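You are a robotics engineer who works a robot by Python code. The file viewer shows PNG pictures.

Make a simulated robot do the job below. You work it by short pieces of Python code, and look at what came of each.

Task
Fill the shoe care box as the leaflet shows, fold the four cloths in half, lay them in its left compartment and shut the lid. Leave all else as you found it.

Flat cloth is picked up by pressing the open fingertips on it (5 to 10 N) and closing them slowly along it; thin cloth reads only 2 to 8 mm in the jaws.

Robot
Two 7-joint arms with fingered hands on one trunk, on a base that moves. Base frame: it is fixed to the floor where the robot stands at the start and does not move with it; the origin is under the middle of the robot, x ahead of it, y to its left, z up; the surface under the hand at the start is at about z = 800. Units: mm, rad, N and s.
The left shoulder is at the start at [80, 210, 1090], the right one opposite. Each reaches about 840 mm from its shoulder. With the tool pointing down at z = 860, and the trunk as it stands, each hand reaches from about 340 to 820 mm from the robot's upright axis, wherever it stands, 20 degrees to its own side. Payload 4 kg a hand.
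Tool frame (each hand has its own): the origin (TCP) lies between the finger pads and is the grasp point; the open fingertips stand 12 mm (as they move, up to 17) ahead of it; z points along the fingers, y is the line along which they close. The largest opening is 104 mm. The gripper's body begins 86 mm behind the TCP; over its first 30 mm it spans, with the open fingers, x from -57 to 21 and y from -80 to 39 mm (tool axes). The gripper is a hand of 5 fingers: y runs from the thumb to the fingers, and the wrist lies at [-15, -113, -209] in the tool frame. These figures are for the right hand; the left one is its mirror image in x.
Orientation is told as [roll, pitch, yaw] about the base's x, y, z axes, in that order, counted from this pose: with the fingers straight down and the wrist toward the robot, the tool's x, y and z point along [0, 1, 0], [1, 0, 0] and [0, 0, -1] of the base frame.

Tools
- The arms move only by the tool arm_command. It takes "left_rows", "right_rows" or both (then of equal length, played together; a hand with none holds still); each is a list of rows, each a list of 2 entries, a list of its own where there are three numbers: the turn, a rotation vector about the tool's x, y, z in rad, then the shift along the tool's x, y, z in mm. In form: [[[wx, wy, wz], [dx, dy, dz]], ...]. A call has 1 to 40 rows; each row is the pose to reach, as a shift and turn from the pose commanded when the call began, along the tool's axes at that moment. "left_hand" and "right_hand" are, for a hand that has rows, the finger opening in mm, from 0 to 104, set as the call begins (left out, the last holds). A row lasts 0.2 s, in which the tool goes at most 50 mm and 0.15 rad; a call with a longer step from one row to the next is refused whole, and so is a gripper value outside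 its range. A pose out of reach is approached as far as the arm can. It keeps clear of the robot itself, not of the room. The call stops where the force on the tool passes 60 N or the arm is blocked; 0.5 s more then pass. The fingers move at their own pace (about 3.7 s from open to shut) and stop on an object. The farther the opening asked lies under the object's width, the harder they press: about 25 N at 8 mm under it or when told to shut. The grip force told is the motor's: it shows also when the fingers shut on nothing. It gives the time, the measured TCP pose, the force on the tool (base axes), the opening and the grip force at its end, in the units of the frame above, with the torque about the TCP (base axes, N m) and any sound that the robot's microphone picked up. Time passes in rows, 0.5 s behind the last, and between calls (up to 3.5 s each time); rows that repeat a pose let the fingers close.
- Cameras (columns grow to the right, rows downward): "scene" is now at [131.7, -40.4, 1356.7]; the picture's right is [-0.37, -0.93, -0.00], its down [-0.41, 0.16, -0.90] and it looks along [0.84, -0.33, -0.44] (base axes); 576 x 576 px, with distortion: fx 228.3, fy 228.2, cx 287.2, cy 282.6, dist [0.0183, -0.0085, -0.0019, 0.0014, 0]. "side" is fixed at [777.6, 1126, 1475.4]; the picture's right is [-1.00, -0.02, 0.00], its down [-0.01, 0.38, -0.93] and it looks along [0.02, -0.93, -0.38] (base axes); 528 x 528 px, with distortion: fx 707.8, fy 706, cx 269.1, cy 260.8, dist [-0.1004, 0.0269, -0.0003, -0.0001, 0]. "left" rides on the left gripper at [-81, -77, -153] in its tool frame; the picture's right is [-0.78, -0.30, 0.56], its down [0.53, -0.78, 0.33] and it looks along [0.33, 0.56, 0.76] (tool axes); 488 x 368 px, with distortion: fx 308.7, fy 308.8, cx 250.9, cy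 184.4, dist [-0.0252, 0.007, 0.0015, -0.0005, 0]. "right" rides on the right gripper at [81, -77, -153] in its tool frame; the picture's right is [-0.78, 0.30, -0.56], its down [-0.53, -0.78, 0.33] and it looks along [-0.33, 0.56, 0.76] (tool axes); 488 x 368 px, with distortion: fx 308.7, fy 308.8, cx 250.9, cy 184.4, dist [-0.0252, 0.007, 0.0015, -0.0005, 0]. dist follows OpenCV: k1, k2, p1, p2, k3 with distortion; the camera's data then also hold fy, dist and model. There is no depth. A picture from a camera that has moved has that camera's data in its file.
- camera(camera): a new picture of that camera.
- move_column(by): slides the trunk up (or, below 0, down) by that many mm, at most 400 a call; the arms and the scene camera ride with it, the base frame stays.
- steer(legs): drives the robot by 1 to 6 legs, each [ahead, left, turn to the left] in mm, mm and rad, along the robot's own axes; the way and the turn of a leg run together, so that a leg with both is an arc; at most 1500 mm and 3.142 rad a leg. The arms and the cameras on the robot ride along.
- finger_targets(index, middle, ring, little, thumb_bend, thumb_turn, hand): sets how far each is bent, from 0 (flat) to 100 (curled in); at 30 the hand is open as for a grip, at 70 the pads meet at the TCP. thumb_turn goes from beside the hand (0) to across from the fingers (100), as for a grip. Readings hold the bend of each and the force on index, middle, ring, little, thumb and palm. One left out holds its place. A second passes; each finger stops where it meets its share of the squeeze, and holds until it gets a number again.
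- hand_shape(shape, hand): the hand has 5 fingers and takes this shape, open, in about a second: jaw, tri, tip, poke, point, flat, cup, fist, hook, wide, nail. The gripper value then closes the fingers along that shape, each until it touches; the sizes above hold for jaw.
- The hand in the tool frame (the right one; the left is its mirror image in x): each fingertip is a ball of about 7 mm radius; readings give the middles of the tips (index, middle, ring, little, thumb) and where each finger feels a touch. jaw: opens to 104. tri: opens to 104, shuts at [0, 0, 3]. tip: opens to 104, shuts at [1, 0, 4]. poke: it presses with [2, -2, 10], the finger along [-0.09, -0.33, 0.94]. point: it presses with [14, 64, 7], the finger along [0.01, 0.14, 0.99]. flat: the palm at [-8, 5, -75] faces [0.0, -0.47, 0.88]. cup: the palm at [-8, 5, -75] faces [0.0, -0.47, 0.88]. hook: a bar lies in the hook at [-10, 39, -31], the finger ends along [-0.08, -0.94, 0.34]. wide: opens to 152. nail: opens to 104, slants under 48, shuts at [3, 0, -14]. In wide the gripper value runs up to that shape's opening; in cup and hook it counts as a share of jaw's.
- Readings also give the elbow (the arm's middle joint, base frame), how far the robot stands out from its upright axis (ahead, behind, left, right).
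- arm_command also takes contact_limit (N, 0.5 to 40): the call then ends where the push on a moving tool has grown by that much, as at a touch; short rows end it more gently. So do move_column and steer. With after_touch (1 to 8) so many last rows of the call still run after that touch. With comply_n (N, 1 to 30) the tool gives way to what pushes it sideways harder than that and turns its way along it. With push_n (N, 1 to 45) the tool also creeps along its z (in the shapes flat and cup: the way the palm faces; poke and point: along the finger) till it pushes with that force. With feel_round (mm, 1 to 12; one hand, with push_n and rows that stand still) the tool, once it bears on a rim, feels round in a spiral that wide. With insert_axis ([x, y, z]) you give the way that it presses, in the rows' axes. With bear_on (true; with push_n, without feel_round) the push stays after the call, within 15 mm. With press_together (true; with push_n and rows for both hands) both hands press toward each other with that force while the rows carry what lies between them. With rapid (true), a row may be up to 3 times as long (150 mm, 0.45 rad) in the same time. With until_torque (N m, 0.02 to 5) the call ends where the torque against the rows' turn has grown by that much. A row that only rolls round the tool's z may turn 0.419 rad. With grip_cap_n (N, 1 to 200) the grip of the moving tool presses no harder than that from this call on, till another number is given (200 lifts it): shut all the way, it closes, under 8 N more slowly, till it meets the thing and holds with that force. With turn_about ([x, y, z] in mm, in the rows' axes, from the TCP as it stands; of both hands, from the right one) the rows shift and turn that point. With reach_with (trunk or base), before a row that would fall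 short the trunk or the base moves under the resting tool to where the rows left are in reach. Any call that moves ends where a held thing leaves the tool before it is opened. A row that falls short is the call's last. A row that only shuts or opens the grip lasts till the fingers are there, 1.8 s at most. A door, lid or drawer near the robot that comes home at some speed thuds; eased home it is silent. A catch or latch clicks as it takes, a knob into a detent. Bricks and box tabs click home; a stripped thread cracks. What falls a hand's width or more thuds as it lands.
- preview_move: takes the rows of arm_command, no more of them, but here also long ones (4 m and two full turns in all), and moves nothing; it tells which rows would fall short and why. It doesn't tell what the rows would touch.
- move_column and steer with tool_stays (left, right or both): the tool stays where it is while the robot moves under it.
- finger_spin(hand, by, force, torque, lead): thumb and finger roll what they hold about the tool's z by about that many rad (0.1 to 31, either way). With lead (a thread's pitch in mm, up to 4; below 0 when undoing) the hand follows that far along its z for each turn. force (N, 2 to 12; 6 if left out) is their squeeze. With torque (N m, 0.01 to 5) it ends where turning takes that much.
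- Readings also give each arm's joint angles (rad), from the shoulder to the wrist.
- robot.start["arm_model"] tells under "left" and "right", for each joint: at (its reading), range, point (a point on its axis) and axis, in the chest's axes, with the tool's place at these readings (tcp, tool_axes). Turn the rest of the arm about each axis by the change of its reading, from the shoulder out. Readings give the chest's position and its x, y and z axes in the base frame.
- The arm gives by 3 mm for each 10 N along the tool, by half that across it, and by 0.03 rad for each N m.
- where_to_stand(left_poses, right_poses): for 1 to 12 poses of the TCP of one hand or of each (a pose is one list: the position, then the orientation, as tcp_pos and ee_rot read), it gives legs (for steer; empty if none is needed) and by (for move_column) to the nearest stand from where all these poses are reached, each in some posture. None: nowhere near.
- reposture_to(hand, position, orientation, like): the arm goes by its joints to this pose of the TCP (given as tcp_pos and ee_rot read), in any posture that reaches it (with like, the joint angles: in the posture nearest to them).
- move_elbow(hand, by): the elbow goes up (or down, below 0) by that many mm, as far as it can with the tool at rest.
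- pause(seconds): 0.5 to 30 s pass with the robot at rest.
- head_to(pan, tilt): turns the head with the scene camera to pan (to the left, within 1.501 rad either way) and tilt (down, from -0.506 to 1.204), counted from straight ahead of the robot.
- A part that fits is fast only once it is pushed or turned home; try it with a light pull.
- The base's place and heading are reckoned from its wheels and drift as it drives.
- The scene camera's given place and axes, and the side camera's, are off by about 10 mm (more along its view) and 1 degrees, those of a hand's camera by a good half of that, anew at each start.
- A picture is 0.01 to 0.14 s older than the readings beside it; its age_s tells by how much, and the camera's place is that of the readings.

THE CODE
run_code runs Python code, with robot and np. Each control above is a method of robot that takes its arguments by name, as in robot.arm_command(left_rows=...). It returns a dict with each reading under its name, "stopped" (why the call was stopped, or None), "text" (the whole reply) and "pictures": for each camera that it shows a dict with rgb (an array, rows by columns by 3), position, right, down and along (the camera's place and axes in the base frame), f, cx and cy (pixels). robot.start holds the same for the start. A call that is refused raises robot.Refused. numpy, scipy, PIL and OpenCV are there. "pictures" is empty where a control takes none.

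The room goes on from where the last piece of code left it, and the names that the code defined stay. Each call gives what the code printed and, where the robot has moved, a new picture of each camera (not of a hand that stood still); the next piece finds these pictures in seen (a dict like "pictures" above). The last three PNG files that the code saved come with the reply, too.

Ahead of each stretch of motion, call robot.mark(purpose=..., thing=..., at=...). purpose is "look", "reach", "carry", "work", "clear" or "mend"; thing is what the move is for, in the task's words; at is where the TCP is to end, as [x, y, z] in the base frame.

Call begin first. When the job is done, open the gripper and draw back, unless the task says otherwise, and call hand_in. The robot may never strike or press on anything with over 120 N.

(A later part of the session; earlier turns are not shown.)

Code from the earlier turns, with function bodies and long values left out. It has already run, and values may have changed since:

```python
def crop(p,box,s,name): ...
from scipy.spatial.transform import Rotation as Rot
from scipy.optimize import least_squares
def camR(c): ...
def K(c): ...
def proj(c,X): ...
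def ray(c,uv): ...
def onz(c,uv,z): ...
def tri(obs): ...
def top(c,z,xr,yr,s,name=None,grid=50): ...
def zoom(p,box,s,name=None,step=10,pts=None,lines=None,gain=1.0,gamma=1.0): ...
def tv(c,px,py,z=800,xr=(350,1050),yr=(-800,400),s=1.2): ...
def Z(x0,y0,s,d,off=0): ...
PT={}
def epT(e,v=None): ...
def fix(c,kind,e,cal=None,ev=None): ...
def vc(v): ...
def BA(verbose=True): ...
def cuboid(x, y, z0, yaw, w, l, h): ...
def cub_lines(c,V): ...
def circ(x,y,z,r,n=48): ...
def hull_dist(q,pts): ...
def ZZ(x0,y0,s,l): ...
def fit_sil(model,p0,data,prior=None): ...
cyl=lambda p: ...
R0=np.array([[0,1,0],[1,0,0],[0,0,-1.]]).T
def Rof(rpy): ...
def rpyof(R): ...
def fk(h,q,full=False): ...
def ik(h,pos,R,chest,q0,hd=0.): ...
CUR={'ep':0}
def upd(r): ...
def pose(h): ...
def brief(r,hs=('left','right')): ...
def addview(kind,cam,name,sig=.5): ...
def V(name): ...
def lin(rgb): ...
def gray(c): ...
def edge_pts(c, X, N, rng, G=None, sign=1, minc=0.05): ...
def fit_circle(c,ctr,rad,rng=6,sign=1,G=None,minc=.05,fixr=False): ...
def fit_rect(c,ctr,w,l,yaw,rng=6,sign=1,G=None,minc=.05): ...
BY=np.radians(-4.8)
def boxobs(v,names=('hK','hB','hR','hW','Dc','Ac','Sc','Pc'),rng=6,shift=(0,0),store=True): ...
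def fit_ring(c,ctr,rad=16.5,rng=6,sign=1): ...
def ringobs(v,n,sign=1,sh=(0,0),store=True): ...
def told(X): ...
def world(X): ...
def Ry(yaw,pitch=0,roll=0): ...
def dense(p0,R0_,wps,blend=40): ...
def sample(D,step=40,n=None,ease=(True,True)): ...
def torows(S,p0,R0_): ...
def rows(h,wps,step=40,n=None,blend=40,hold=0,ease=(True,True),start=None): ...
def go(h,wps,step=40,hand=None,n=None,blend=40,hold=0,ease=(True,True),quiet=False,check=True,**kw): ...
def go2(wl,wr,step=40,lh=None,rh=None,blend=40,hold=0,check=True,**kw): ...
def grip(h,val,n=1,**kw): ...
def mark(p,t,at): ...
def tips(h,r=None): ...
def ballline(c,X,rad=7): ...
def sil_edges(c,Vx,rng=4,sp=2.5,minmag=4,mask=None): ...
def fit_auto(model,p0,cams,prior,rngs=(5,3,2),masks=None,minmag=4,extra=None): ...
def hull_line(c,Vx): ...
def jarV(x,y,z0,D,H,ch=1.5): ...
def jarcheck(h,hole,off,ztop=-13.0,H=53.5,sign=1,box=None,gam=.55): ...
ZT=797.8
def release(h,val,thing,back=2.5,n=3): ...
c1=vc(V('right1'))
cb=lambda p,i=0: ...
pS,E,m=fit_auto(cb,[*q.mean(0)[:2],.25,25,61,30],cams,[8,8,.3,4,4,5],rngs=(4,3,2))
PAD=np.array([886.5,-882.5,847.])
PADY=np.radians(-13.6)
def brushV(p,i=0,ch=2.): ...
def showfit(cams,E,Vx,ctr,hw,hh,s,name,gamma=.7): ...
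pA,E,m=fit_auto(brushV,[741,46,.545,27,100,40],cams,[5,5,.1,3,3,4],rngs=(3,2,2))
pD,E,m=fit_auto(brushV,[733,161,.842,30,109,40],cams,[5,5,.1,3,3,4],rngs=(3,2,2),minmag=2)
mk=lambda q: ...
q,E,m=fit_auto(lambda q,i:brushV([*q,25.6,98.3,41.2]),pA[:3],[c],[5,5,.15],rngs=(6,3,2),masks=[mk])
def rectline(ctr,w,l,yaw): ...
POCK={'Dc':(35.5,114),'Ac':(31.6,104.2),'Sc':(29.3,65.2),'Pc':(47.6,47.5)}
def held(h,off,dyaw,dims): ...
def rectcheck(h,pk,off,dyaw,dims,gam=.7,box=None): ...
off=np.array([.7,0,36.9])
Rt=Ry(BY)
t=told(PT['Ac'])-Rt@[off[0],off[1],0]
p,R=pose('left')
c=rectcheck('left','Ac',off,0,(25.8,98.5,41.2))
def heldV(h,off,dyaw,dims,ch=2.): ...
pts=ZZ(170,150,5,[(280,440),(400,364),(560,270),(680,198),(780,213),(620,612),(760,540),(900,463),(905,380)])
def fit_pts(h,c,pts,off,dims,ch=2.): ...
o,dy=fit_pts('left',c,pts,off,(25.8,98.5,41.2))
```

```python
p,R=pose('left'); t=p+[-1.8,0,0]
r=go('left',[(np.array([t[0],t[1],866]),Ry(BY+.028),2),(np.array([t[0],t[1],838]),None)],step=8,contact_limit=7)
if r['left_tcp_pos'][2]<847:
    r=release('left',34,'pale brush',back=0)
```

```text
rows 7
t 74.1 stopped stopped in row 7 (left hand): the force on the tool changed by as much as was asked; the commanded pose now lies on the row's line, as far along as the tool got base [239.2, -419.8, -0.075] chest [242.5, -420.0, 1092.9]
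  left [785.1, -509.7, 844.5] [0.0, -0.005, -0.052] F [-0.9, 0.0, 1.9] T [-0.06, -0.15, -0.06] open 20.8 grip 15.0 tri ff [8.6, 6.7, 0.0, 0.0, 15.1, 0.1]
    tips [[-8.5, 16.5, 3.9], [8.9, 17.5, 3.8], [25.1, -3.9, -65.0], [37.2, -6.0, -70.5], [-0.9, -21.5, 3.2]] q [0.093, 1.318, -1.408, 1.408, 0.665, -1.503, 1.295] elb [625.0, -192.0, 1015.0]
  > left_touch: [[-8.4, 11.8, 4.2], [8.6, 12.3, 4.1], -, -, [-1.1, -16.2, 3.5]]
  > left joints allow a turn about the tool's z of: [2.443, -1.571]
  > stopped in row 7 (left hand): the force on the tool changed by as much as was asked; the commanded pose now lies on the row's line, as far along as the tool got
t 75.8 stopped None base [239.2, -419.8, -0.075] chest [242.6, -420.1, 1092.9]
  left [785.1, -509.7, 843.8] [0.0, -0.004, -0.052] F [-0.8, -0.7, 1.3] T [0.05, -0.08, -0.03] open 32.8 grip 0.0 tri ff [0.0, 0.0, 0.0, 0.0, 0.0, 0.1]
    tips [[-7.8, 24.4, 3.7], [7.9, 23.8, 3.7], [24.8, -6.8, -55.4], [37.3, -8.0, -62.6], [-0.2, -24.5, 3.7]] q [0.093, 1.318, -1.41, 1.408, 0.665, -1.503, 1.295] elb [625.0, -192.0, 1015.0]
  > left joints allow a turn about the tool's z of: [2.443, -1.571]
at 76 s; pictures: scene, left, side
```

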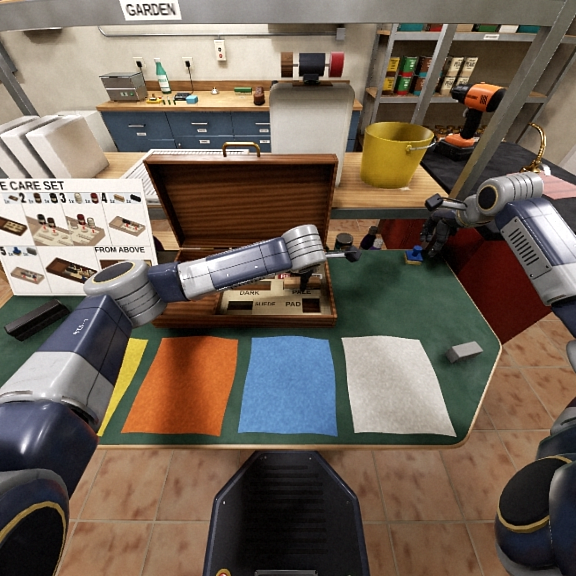

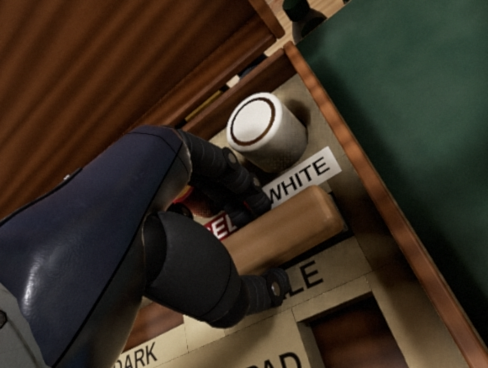

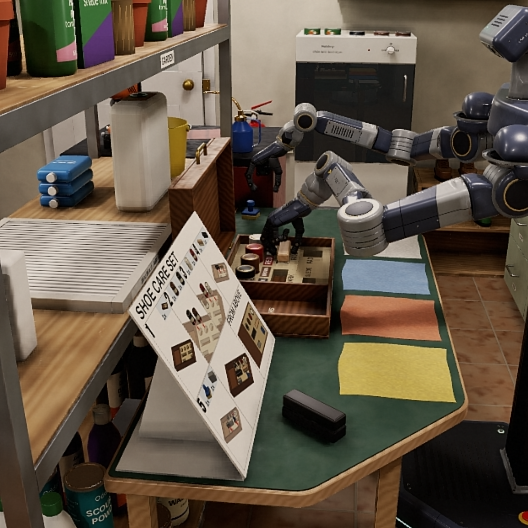

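```python
p,R=pose('left'); t=told([*pD[:2],833.5]); Rg=Ry(pD[2])
mark('reach','dark brush',t)
r=go('left',[(p+[-2,0,62],R,35),(np.array([t[0],t[1]-10,910]),Rg,45),(np.array([t[0],t[1],868]),Rg,20),(t,None)],step=42,hand=50)
p,R=pose('left'); e=R.T@(t-p); print(e)
assert np.abs(e).max()<3.5 and max(r['left_finger forces'])<1
r=grip('left',15)
c=fix(robot.camera(camera='left')['pictures']['left'],'left',1)
DD=(30.5,108.5,40); p,R=pose('left'); off=R.T@(told([*pD[:2],ZT])-p); print(off)
zoom(c,(170,150,400,340),5,'a.png',lines=cub_lines(c,held('left',off,0,DD))[:1]+[hull_line(c,heldV('left',off,0,DD))],gamma=.5,step=20)
```

```text
rows 21
t 81.0 stopped None base [239.2, -419.8, -0.075] chest [241.9, -418.3, 1093.4]
  left [732.3, 160.8, 832.6] [0.002, 0.003, 0.826] F [-0.8, -0.3, -0.1] T [-0.04, -0.31, -0.09] open 49.6 grip 0.0 tri ff [0.1, 0.0, 0.1, 0.1, 0.0, 0.0]
    tips [[-8.3, 32.1, 3.5], [8.4, 32.2, 4.3], [25.3, -7.1, -55.2], [37.3, -8.0, -62.6], [0.5, -32.5, 2.3]] q [1.524, 1.18, -1.269, 1.395, 0.723, -1.269, 0.689] elb [352.0, 60.0, 974.0]
  > left joints allow a turn about the tool's z of: [1.745, -1.92]
[-0.4  0.6 -0.9]
t 82.3 stopped None base [239.2, -419.8, -0.075] chest [242.0, -418.2, 1093.4]
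  left [732.4, 160.9, 832.6] [0.002, 0.003, 0.827] F [-1.3, -0.6, -0.1] T [0.0, -0.41, -0.1] open 26.4 grip 14.5 tri ff [6.9, 7.1, 0.0, 0.1, 14.0, 0.0]
    tips [[-8.7, 19.6, 4.2], [8.6, 19.1, 4.0], [25.0, -7.0, -59.7], [36.2, -8.0, -64.9], [0.2, -21.6, 3.2]] q [1.524, 1.18, -1.269, 1.395, 0.723, -1.269, 0.689] elb [352.0, 60.0, 974.0]
  > left_touch: [[-8.9, 14.8, 4.2], [7.4, 14.7, 3.9], -, -, [0.1, -16.6, 3.2]]
  > left joints allow a turn about the tool's z of: [1.745, -1.92]
[-0.5  0.6 34.8]
at 82 s; pictures: scene, left, side, a.png
```

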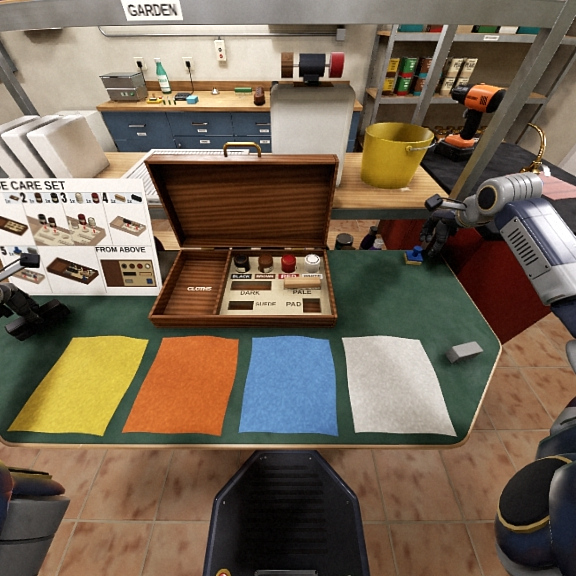

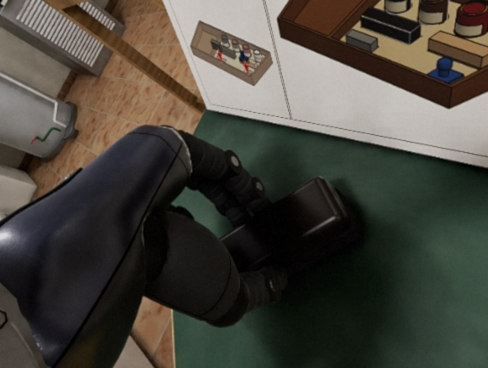

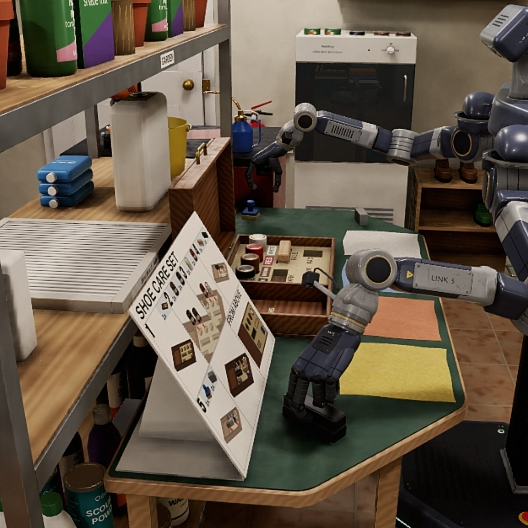

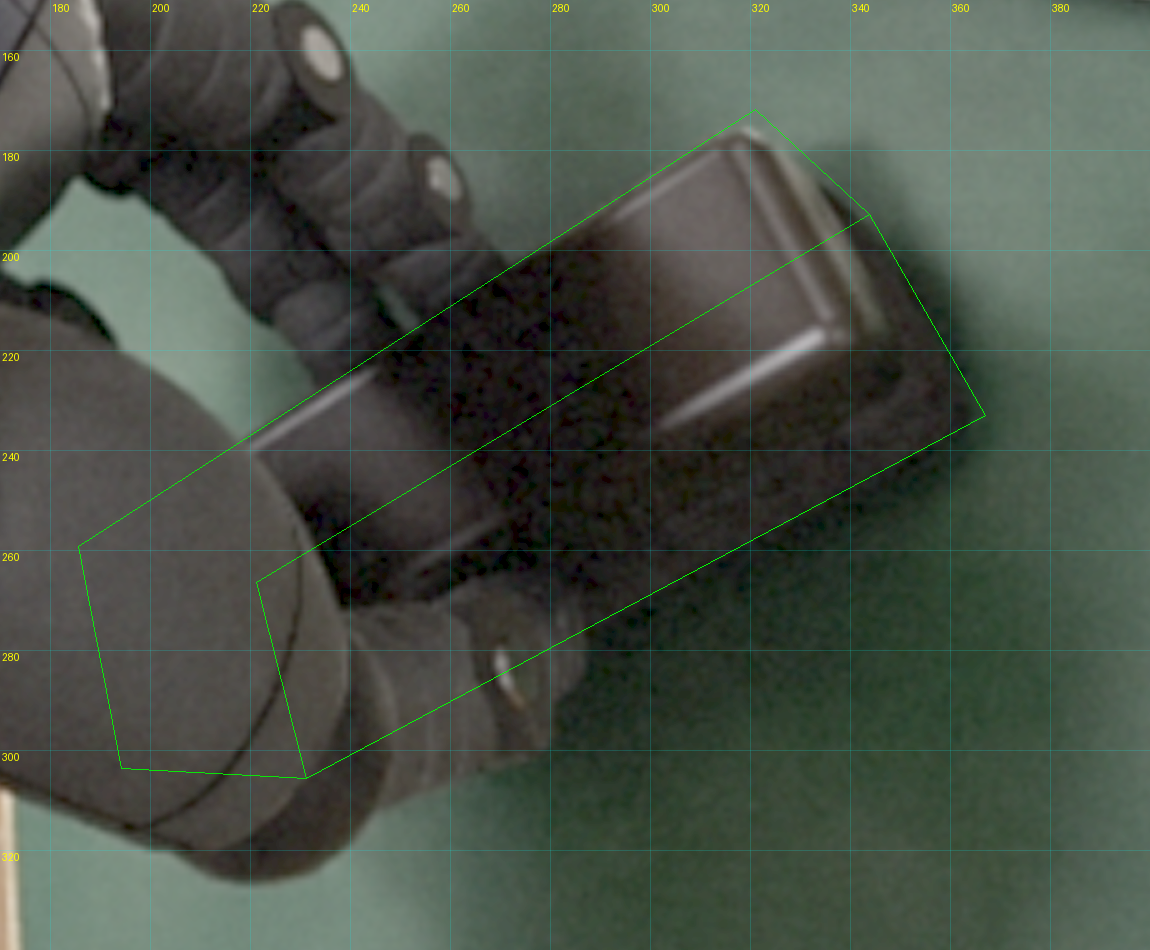

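```python
off=np.array([0,-.3,34.8]); Rt=Ry(BY); t=told(PT['Dc'])-Rt@[off[0],off[1],0]+[-1,0,0]; t[2]=868
p,R=pose('left')
mark('carry','dark brush',[t[0],t[1],842])
r=go('left',[(np.array([p[0],p[1],910]),R,35),(np.array([t[0]-4,t[1]+8,908]),Rt,35),(t,None)],step=42)
c=rectcheck('left','Dc',off,0,DD,gam=.55)
```

```text
rows 18
t 86.9 stopped None base [239.2, -419.8, -0.075] chest [242.7, -419.5, 1093.1]
  left [796.6, -367.5, 868.7] [-0.002, 0.005, -0.087] F [-0.1, -0.9, 0.7] T [0.12, 0.04, -0.01] open 26.4 grip 15.3 tri ff [7.1, 7.1, 0.1, 0.0, 14.1, 0.0]
    tips [[-8.7, 19.6, 4.2], [8.6, 19.1, 4.0], [25.8, -3.4, -66.2], [37.2, -6.8, -69.8], [0.2, -21.6, 3.2]] q [0.553, 1.292, -1.365, 1.686, 0.754, -1.47, 1.033] elb [583.0, -67.0, 1007.0]
  > left_touch: [[-8.8, 15.3, 3.8], [8.3, 15.3, 4.4], -, -, [-0.8, -17.0, 2.9]]
  > left joints allow a turn about the tool's z of: [2.618, -2.443]
bottom-pocket [0.2 0.2 8.9] yaw err -0.18473281763816213
at 87 s; pictures: scene, left, side, a.png, b.png
```

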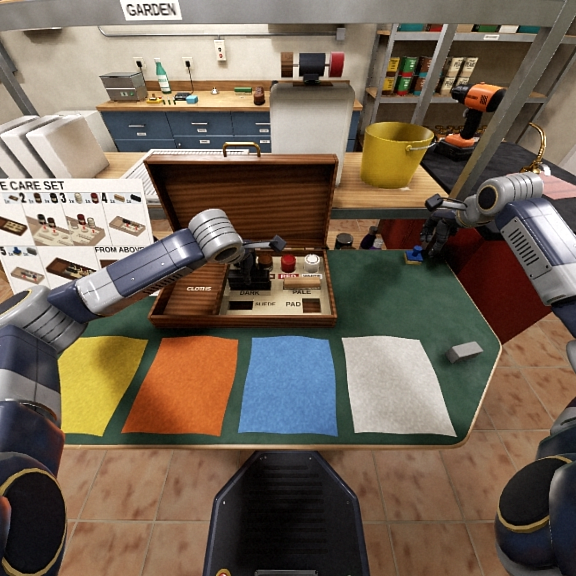

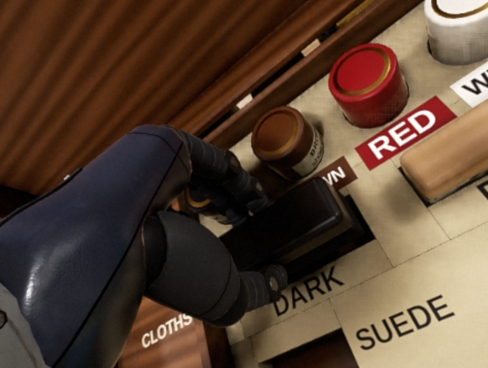

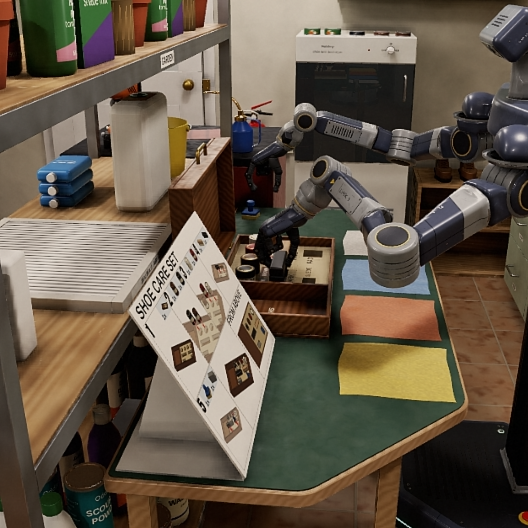

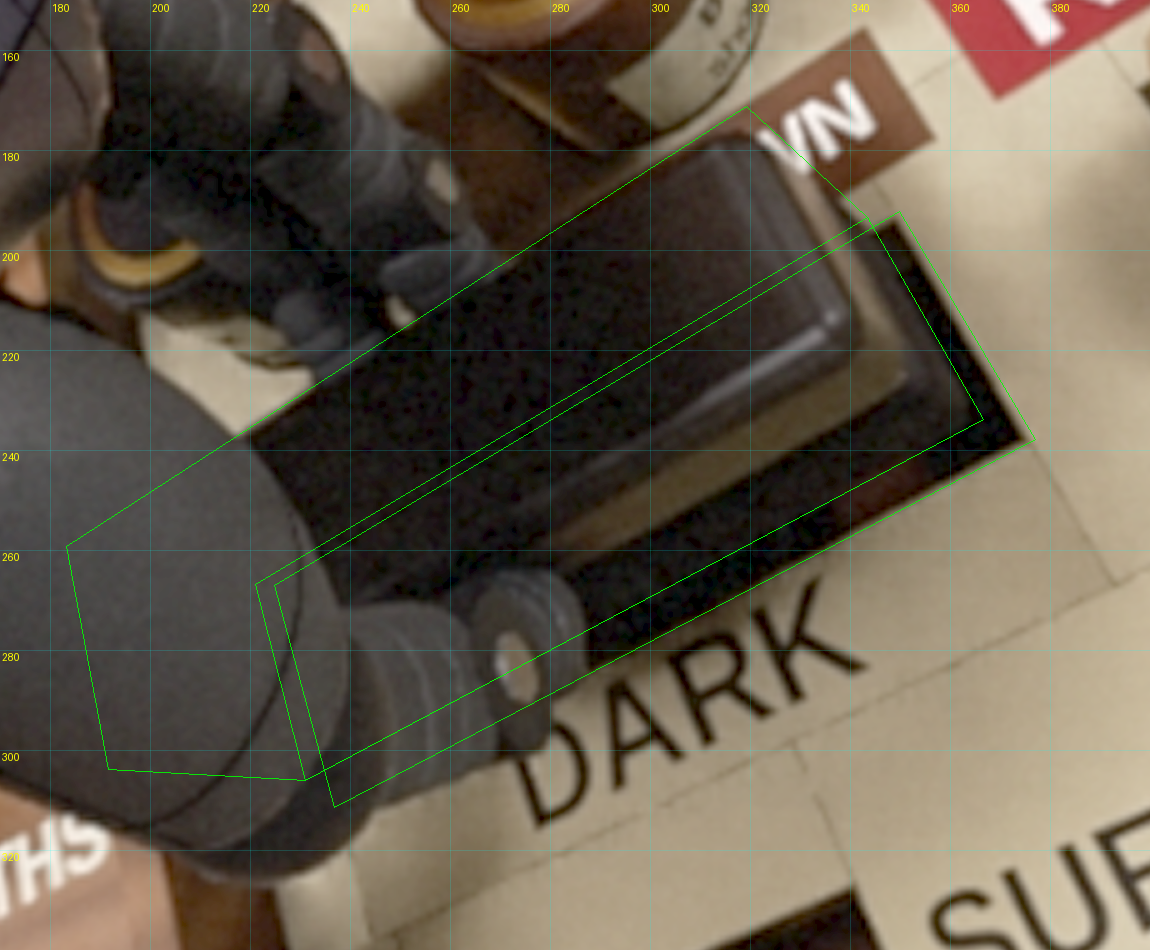

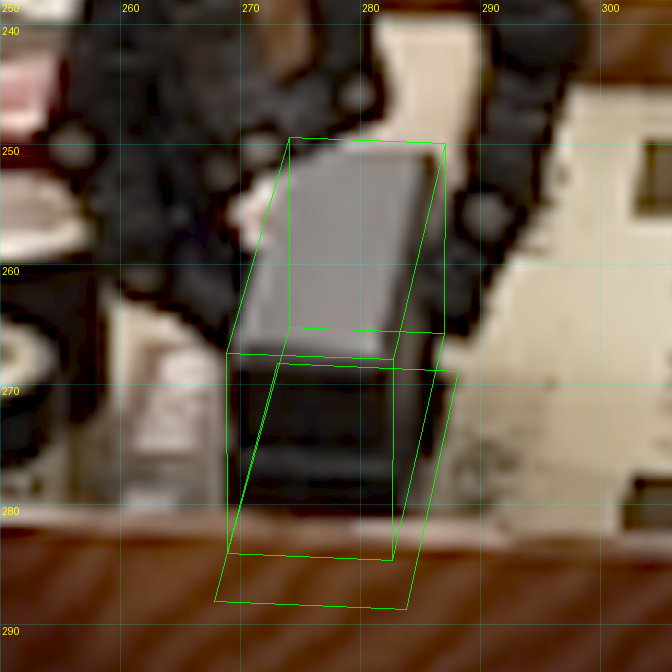

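```python
p,R=pose('left'); t=p+[-.2,0,0]
r=go('left',[(np.array([t[0],t[1],864]),Ry(BY+.005),2),(np.array([t[0],t[1],836]),None)],step=8,contact_limit=7)
if r['left_tcp_pos'][2]<845:
    r=release('left',37,'dark brush',back=1)
# pad check in the last right-hand picture
PD=(43,43,17.3)
c=fix(robot.camera(camera='right')['pictures']['right'],'right',1)
zoom(c,(165,170,290,275),9,'a.png',lines=cub_lines(c,cuboid(*PAD[:2],ZT,PADY,*PD))+[proj(c,circ(*PAD,10.5)),proj(c,circ(*PAD[:2],835,10.5))],gamma=.6)
print(tri([(c,ZZ(0,0,1,[(397,140)])[0]),(c1,ZZ(60,0,3,[(705,452)])[0]),(vc(V('scene1')),ZZ(320,20,4,[(517,747)])[0])]))
```

```text
rows 7
t 89.1 stopped stopped in row 7 (left hand): the force on the tool changed by as much as was asked; the commanded pose now lies on the row's line, as far along as the tool got base [239.2, -419.8, -0.075] chest [242.4, -419.4, 1092.8]
  left [796.4, -367.6, 842.3] [-0.002, -0.003, -0.079] F [-0.2, -0.4, 1.1] T [0.22, -0.14, -0.1] open 25.8 grip 15.1 tri ff [7.6, 6.9, 0.0, 0.0, 14.3, 0.0]
    tips [[-8.7, 19.6, 4.2], [9.0, 18.7, 3.3], [25.8, -3.4, -66.2], [37.2, -6.8, -69.8], [0.2, -21.6, 3.2]] q [0.564, 1.248, -1.426, 1.682, 0.693, -1.419, 1.065] elb [578.0, -66.0, 995.0]
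  > left_touch: [[-9.0, 15.1, 4.2], [8.5, 15.0, 4.4], -, -, [0.6, -17.7, 3.9]]
  > left joints allow a turn about the tool's z of: [2.793, -2.443]
  > stopped in row 7 (left hand): the force on the tool changed by as much as was asked; the commanded pose now lies on the row's line, as far along as the tool got
t 90.8 stopped None base [239.2, -419.8, -0.075] chest [242.6, -419.5, 1092.9]
  left [795.7, -367.4, 841.4] [-0.002, -0.002, -0.079] F [-0.2, -0.5, 0.5] T [0.17, -0.11, -0.08] open 36.8 grip 0.1 tri ff [0.0, 0.1, 0.1, 0.0, 0.0, 0.1]
    tips [[-8.8, 24.9, 4.0], [8.9, 25.3, 3.1], [25.3, -8.0, -56.3], [35.3, -8.3, -61.9], [-0.7, -26.9, 3.3]] q [0.565, 1.246, -1.428, 1.686, 0.691, -1.419, 1.066] elb [577.0, -66.0, 994.0]
  > left joints allow a turn about the tool's z of: [2.793, -2.443]
(array([ 944.8, -960.1,  946.6]), [array([ 0.7, -2.6]), array([-0.3,  2.5]), array([-0.6, -0.5])])
at 91 s; pictures: scene, left, side, a.png
```

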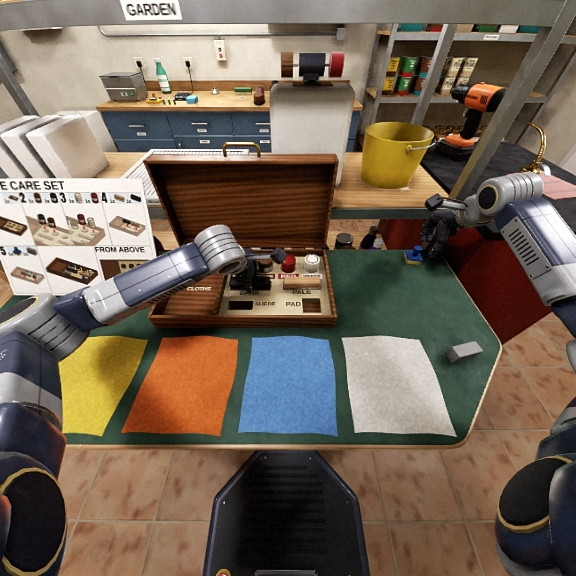

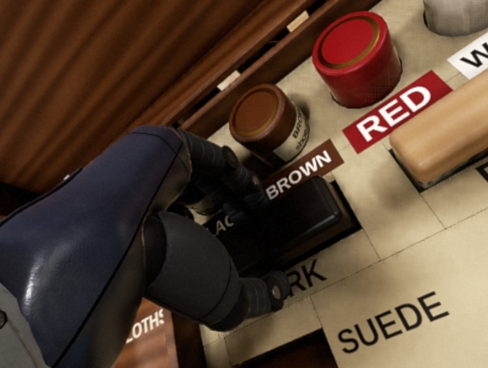

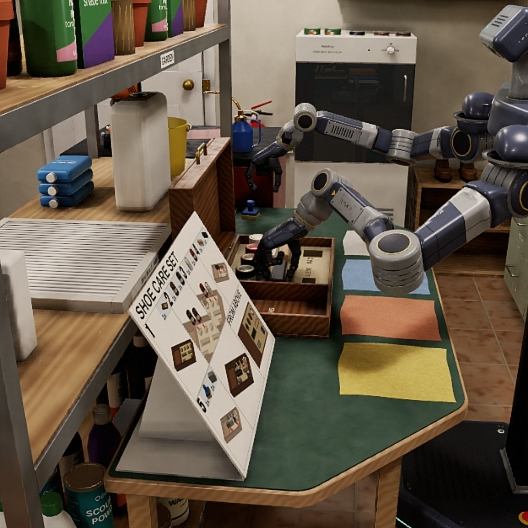

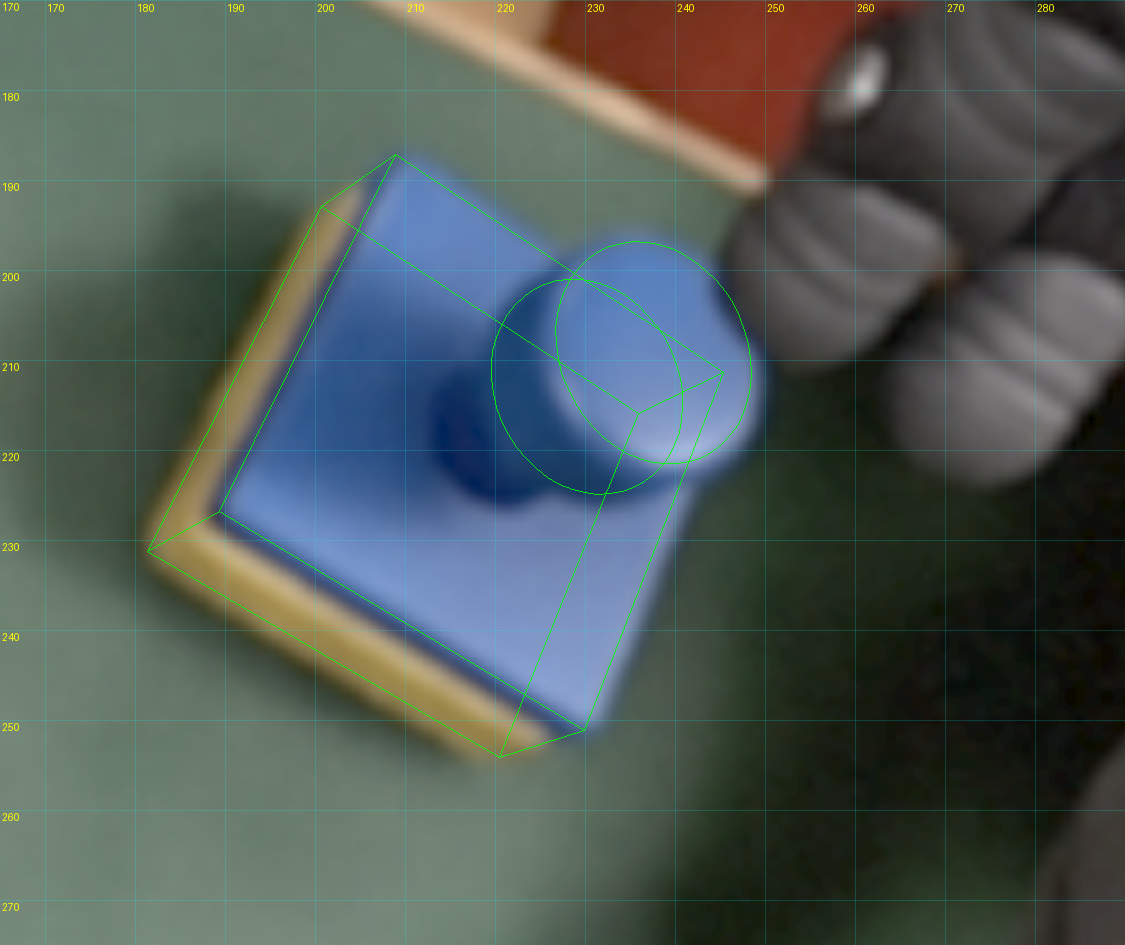

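```python
PAD=np.array([886.2,-882.9,847.]); Rg=Ry(PADY); t=told(PAD)-Rg@[0,.8,0]; t[2]=844
p,R=pose('left')
mark('reach','polishing pad',t)
r=go2([(p+[-2,0,70],R,40),(np.array([650,-70,930]),Ry(-.8))],[(t+[-2,0,25],Rg,14),(t,None)],step=42,rh=42)
p,R=pose('right'); e=R.T@(t-p); print(e)
assert np.abs(e).max()<2.5 and max(r['right_finger forces'])<1
r=grip('right',10,grip_cap_n=12)
c=fix(robot.camera(camera='right')['pictures']['right'],'right',1)
p,R=pose('right'); off=R.T@(told([*PAD[:2],ZT])-p); print(off)
zoom(c,(165,190,300,310),8,'a.png',lines=cub_lines(c,held('right',off,0,PD))+[proj(c,circ(*PAD,11.5))],gamma=.6)
```

```text
rows 12
t 94.2 stopped None base [239.2, -419.8, -0.075] chest [241.9, -418.5, 1092.9]
  left [648.2, -71.4, 930.2] [0.007, 0.002, -0.792] F [-0.1, -1.2, 0.1] T [0.21, -0.16, 0.04] open 36.8 grip 0.1 tri ff [0.0, 0.0, 0.0, 0.0, 0.1, 0.0]
    tips [[-8.8, 24.9, 4.0], [8.9, 25.3, 3.1], [25.1, -7.1, -56.2], [35.3, -8.3, -61.9], [-0.7, -26.9, 3.3]] q [1.611, 1.192, -1.042, 1.812, 1.667, -1.614, -0.581] elb [330.0, 60.0, 973.0]
  right [886.0, -883.3, 844.5] [-0.002, 0.002, -0.236] F [-0.2, 1.8, 1.7] T [-0.21, 0.12, 0.08] open 42.0 grip 0.0 tri ff [0.1, 0.1, 0.0, 0.1, 0.1, 0.0]
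    tips [[7.2, 29.1, 4.5], [-9.3, 28.8, 3.5], [-25.2, -6.8, -55.2], [-36.4, -8.2, -61.9], [0.3, -28.6, 2.7]] q [0.787, 1.297, -1.134, 0.88, 0.974, -1.073, 0.171] elb [474.0, -864.0, 1004.0]
  > left joints allow a turn about the tool's z of: [1.745, -2.269]
  > right joints allow a turn about the tool's z of: [1.396, -0.873]
[-1.1 -0.1  0.5]
t 95.5 stopped None base [239.2, -419.8, -0.075] chest [241.9, -418.5, 1092.9]
  right [886.1, -883.4, 844.6] [-0.002, 0.002, -0.236] F [0.0, 1.8, 1.7] T [-0.19, 0.1, 0.07] open 19.2 grip 12.0 tri ff [4.8, 4.2, 0.0, 0.0, 8.9, 0.0]
    tips [[8.1, 15.2, 4.4], [-8.8, 15.7, 3.2], [-24.8, -6.9, -59.0], [-35.9, -8.2, -66.5], [1.4, -16.0, 1.8]] q [0.787, 1.297, -1.134, 0.88, 0.974, -1.073, 0.171] elb [474.0, -864.0, 1004.0]
  > right_touch: [[6.8, 10.8, 4.4], [-6.3, 9.8, 4.1], -, -, [1.4, -10.7, 2.8]]
  > right joints allow a turn about the tool's z of: [1.396, -0.873]
[-0.9  0.7 46.8]
at 95 s; pictures: scene, right, left, side, a.png
```

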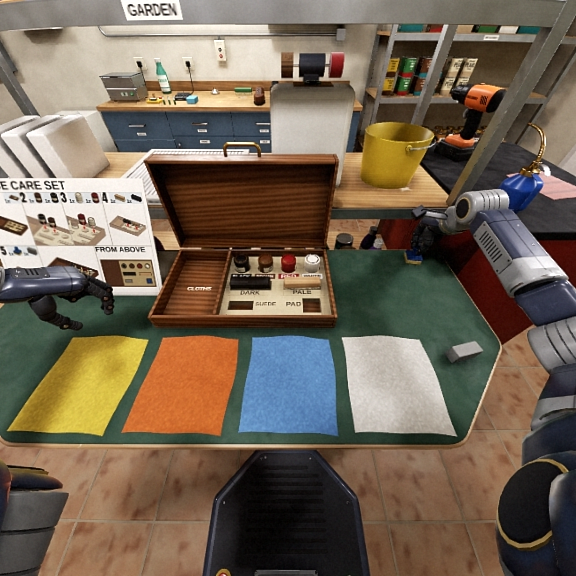

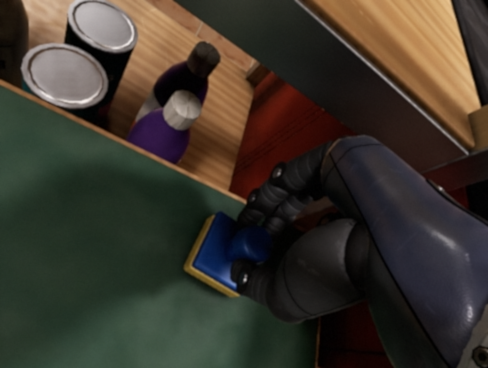

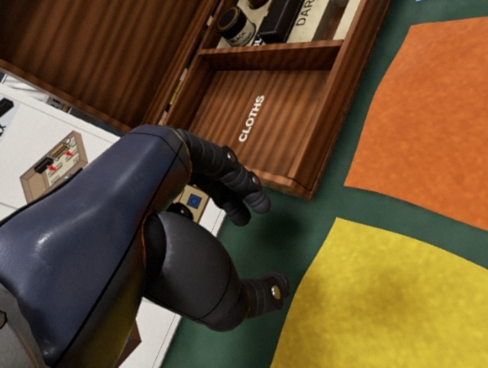

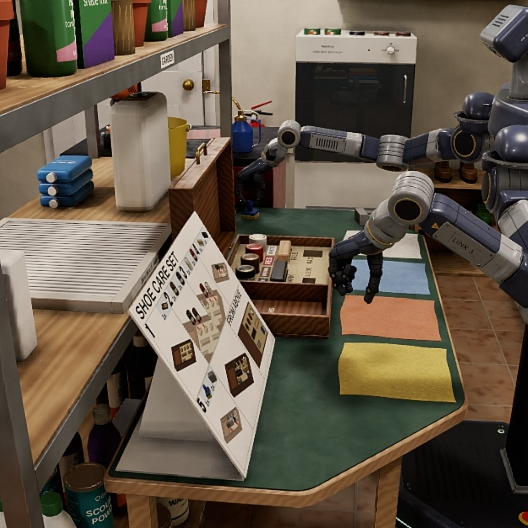

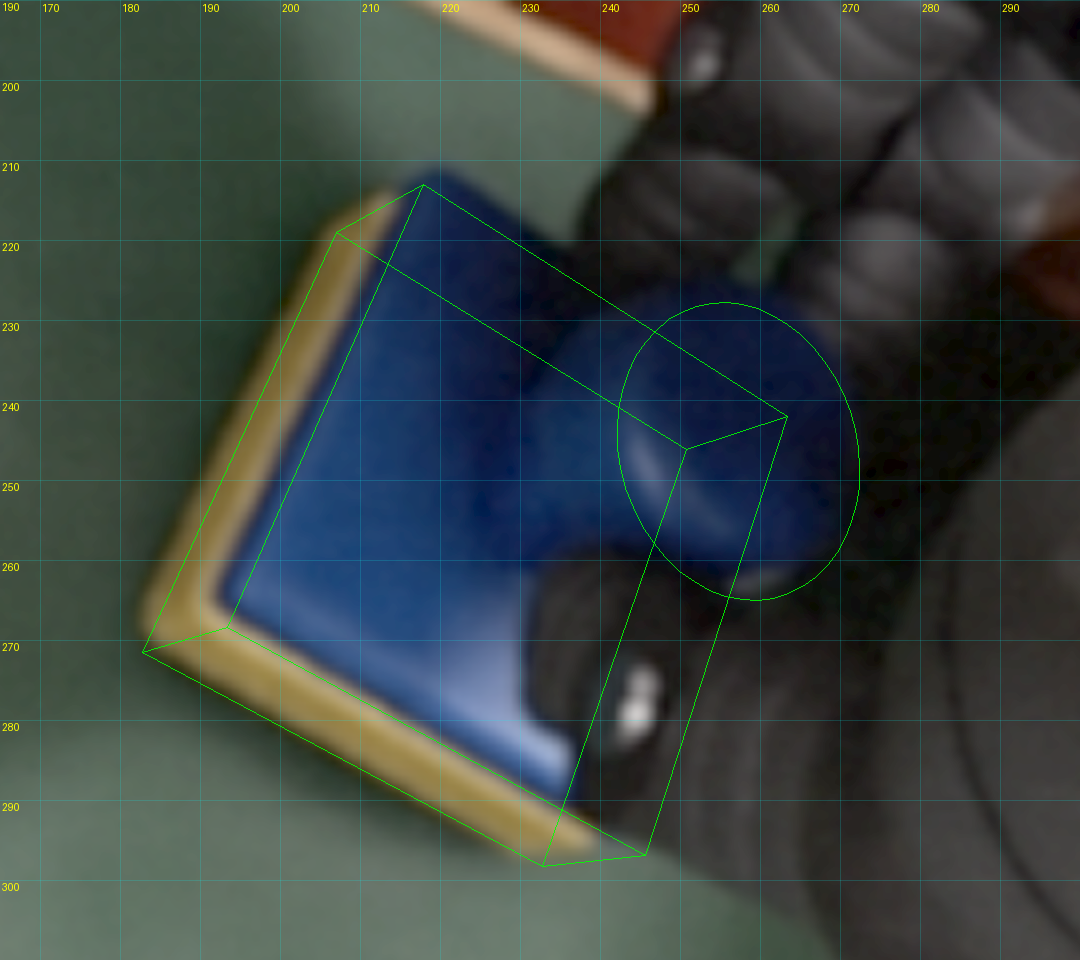

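```python
off=np.array([-.3,1.2,46.8]); Rt=Ry(BY+.015); t=told(PT['Pc'])-Rt@[off[0],off[1],0]; t[2]=880
p,R=pose('right')
mark('carry','polishing pad',[t[0],t[1],854])
r=go('right',[(p+[-4,1,22],R,15),(np.array([815,-830,918]),Ry(-.2),60),(np.array([t[0]+3,t[1]-8,916]),Rt,30),(t,None)],step=42)
c=rectcheck('right','Pc',off,-.015,PD,gam=.6,box=(140,180,320,340))
```

```text
rows 14
t 99.3 stopped None base [239.2, -419.8, -0.075] chest [241.7, -417.7, 1093.8]
  right [712.4, -526.4, 880.1] [-0.004, 0.0, -0.07] F [-0.1, 1.4, 1.6] T [-0.22, 0.14, 0.05] open 19.0 grip 11.8 tri ff [4.8, 4.1, 0.0, 0.0, 8.7, 0.0]
    tips [[8.1, 15.2, 4.4], [-8.8, 15.7, 3.2], [-25.1, -4.8, -64.7], [-37.1, -5.2, -71.0], [1.4, -16.0, 1.8]] q [0.52, 1.258, -1.36, 1.923, 0.71, -1.667, 1.196] elb [526.0, -811.0, 998.0]
  > right_touch: [[7.0, 11.1, 4.2], [-5.9, 9.9, 4.2], -, -, [0.6, -11.1, 2.8]]
  > right joints allow a turn about the tool's z of: [2.094, -3.84]
bottom-pocket [-0.2 -0.5  8.3] yaw err -0.07014125861199819
at 99 s; pictures: scene, right, side, a.png, b.png
```

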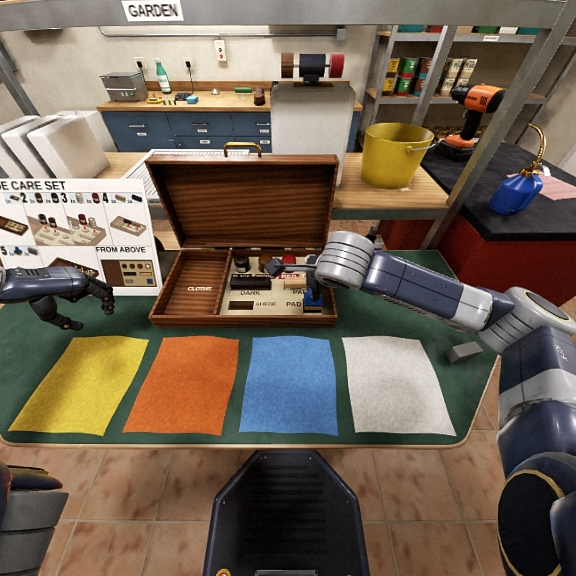

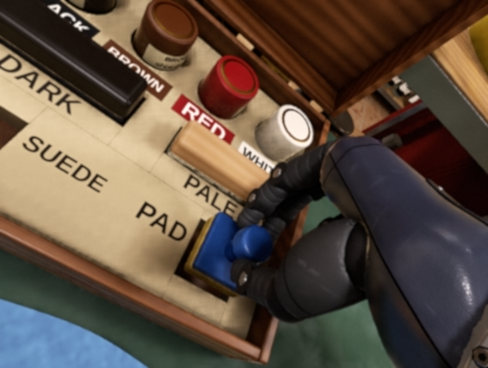

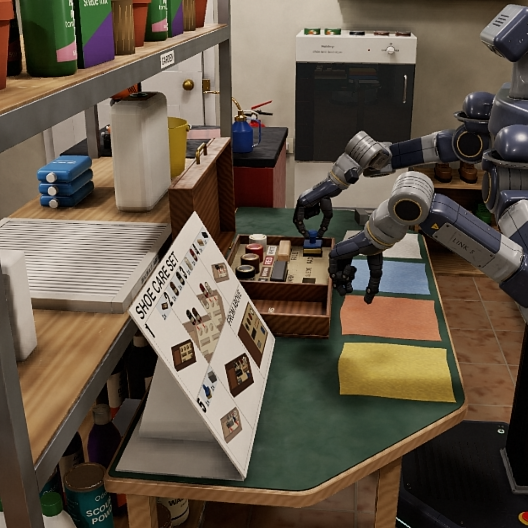

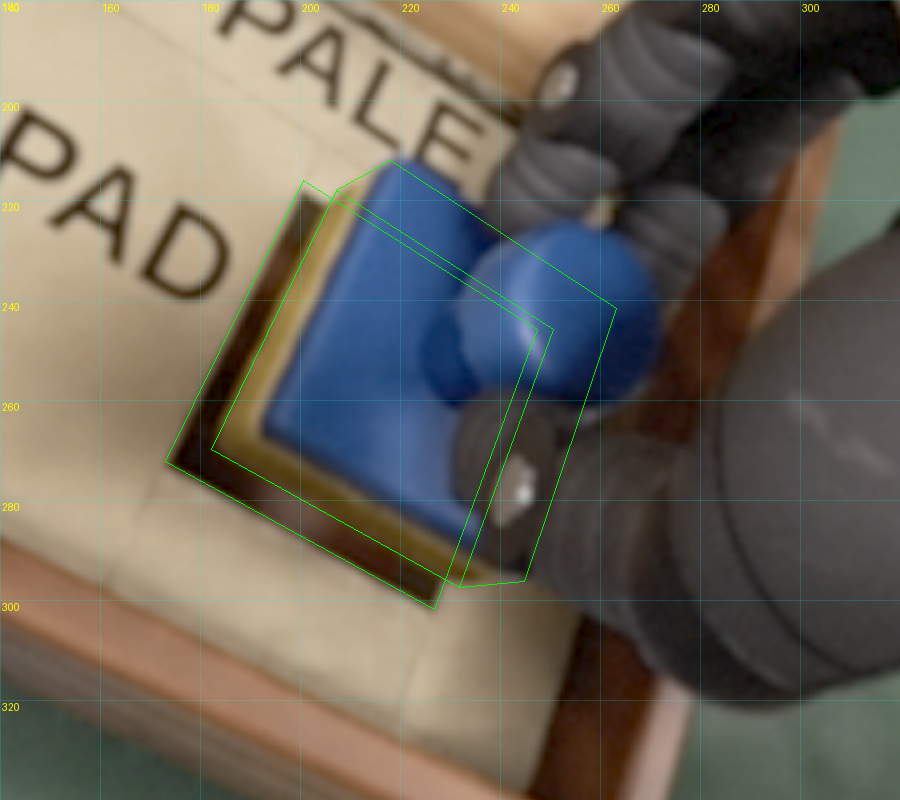

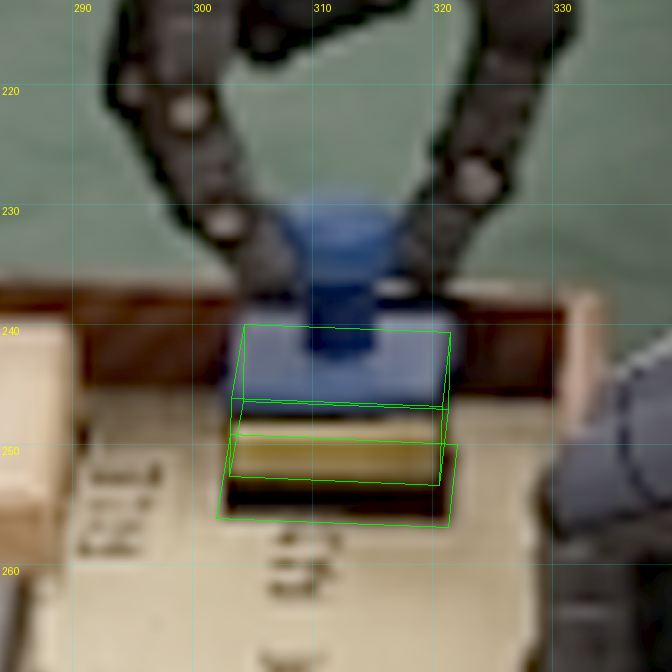

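```python
p,R=pose('right'); t=p+[.1,.4,0]
r=go('right',[(np.array([t[0],t[1],876]),Ry(BY+.012),2),(np.array([t[0],t[1],848]),None)],step=8,contact_limit=7)
assert r['right_tcp_pos'][2]<857
r=release('right',33,'polishing pad',back=0)
p,R=pose('right'); t=told([*pS[:2],828.5]); Rg=Ry(pS[2])
wp=[(p+[0,0,55],R,30),(np.array([t[0]+4,t[1]+6,905]),Rg,40),(np.array([t[0],t[1],860]),Rg,20),(t,None)]
print(robot.preview_move(right_rows=rows('right',wp))['text'])
q,e=ik('right',t,Rg,np.array(r['chest position']),np.array(r['right_joint angles']),-.075); print(q,e,fk('right',q,True)[2][3]+r['chest position'])
```

```text
rows 7
t 101.4 stopped stopped in row 7 (right hand): the force on the tool changed by as much as was asked; the commanded pose now lies on the row's line, as far along as the tool got base [239.2, -419.8, -0.075] chest [241.3, -417.6, 1093.8]
  right [712.4, -526.3, 854.5] [0.005, -0.003, -0.07] F [1.0, 0.3, 3.6] T [-0.03, 0.28, 0.17] open 18.8 grip 11.8 tri ff [5.3, 4.6, 0.0, 0.0, 9.8, 0.0]
    tips [[8.1, 15.2, 4.4], [-8.8, 15.7, 3.2], [-25.1, -4.8, -64.7], [-37.1, -5.2, -71.0], [1.4, -16.0, 1.8]] q [0.546, 1.194, -1.421, 1.922, 0.637, -1.611, 1.201] elb [516.0, -813.0, 981.0]
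  > right_touch: [[7.1, 10.9, 3.5], [-6.2, 9.6, 4.5], -, -, [1.1, -9.7, 3.2]]
  > right joints allow a turn about the tool's z of: [1.92, -3.84]
  > stopped in row 7 (right hand): the force on the tool changed by as much as was asked; the commanded pose now lies on the row's line, as far along as the tool got
t 103.0 stopped None base [239.2, -419.8, -0.075] chest [241.6, -417.7, 1093.8]
  right [712.4, -526.5, 853.9] [0.005, -0.002, -0.07] F [0.8, 0.3, 1.8] T [-0.07, 0.32, 0.14] open 34.8 grip 0.0 tri ff [0.0, 0.1, 0.1, 0.1, 0.1, 0.0]
    tips [[9.4, 23.6, 4.2], [-8.8, 23.2, 3.1], [-24.5, -6.9, -56.0], [-36.2, -8.9, -62.5], [-0.5, -23.6, 2.9]] q [0.546, 1.194, -1.421, 1.922, 0.637, -1.611, 1.201] elb [516.0, -813.0, 981.0]
  > right joints allow a turn about the tool's z of: [1.92, -3.84]
every row is in reach
right fingertips at the last pose, as now bent (base frame): [[585.0, -838.0, 824.0], [588.0, -856.0, 825.0], [560.0, -876.0, 884.0], [561.0, -887.0, 890.0], [540.0, -853.0, 825.0]]
[ 1.5  0.5 -0.6  2.   0.9 -1.8 -0.6] 0.00471382371295508 [ 320.3 -745.1  818.2]
at 103 s; pictures: scene, right, side
```

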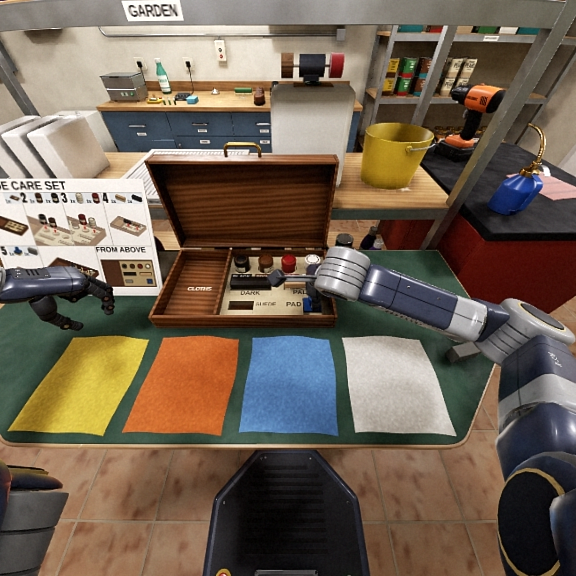

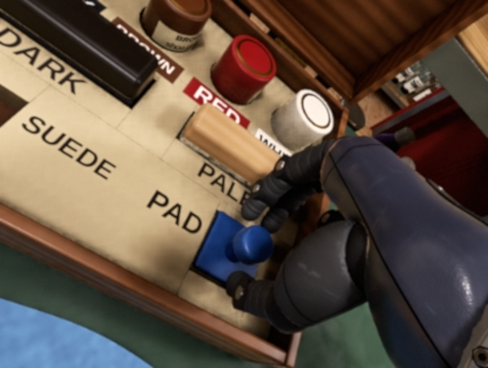

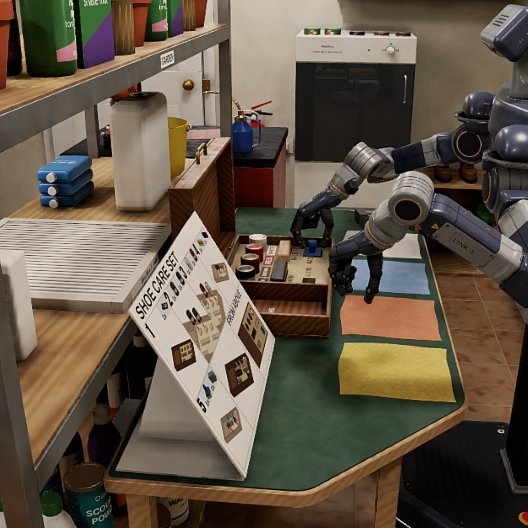

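```python
mark('reach','suede block',t)
r=go('right',[(p+[0,0,55],R,30),(np.array([t[0]+4,t[1]+6,905]),Rg,35),(np.array([t[0],t[1],865]),Rg)],step=42,hand=45)
c=fix(robot.camera(camera='right')['pictures']['right'],'right',1)
cams=[c,vc(V('scene1')),vc(V('side0')),vc(V('right0'))]
zoom(c,(140,170,320,340),6,'a.png',lines=cub_lines(c,cb(pS)),gamma=.7)
```

```text
rows 13
t 106.5 stopped None base [239.2, -419.8, -0.075] chest [240.7, -418.4, 1094.6]
  right [563.4, -850.0, 864.4] [-0.002, 0.0, 0.138] F [-1.4, -1.1, 1.7] T [0.19, -0.08, 0.12] open 44.8 grip 0.0 tri ff [0.0, 0.0, 0.0, 0.1, 0.0, 0.1]
    tips [[9.1, 29.0, 2.9], [-9.1, 29.0, 2.7], [-24.5, -6.9, -56.0], [-37.4, -7.8, -61.8], [0.0, -30.0, 1.8]] q [1.785, 0.826, -1.079, 2.007, 1.185, -1.609, -0.323] elb [223.0, -834.0, 884.0]
  > right joints allow a turn about the tool's z of: [1.222, -3.142]
at 107 s; pictures: scene, right, side, a.png
```

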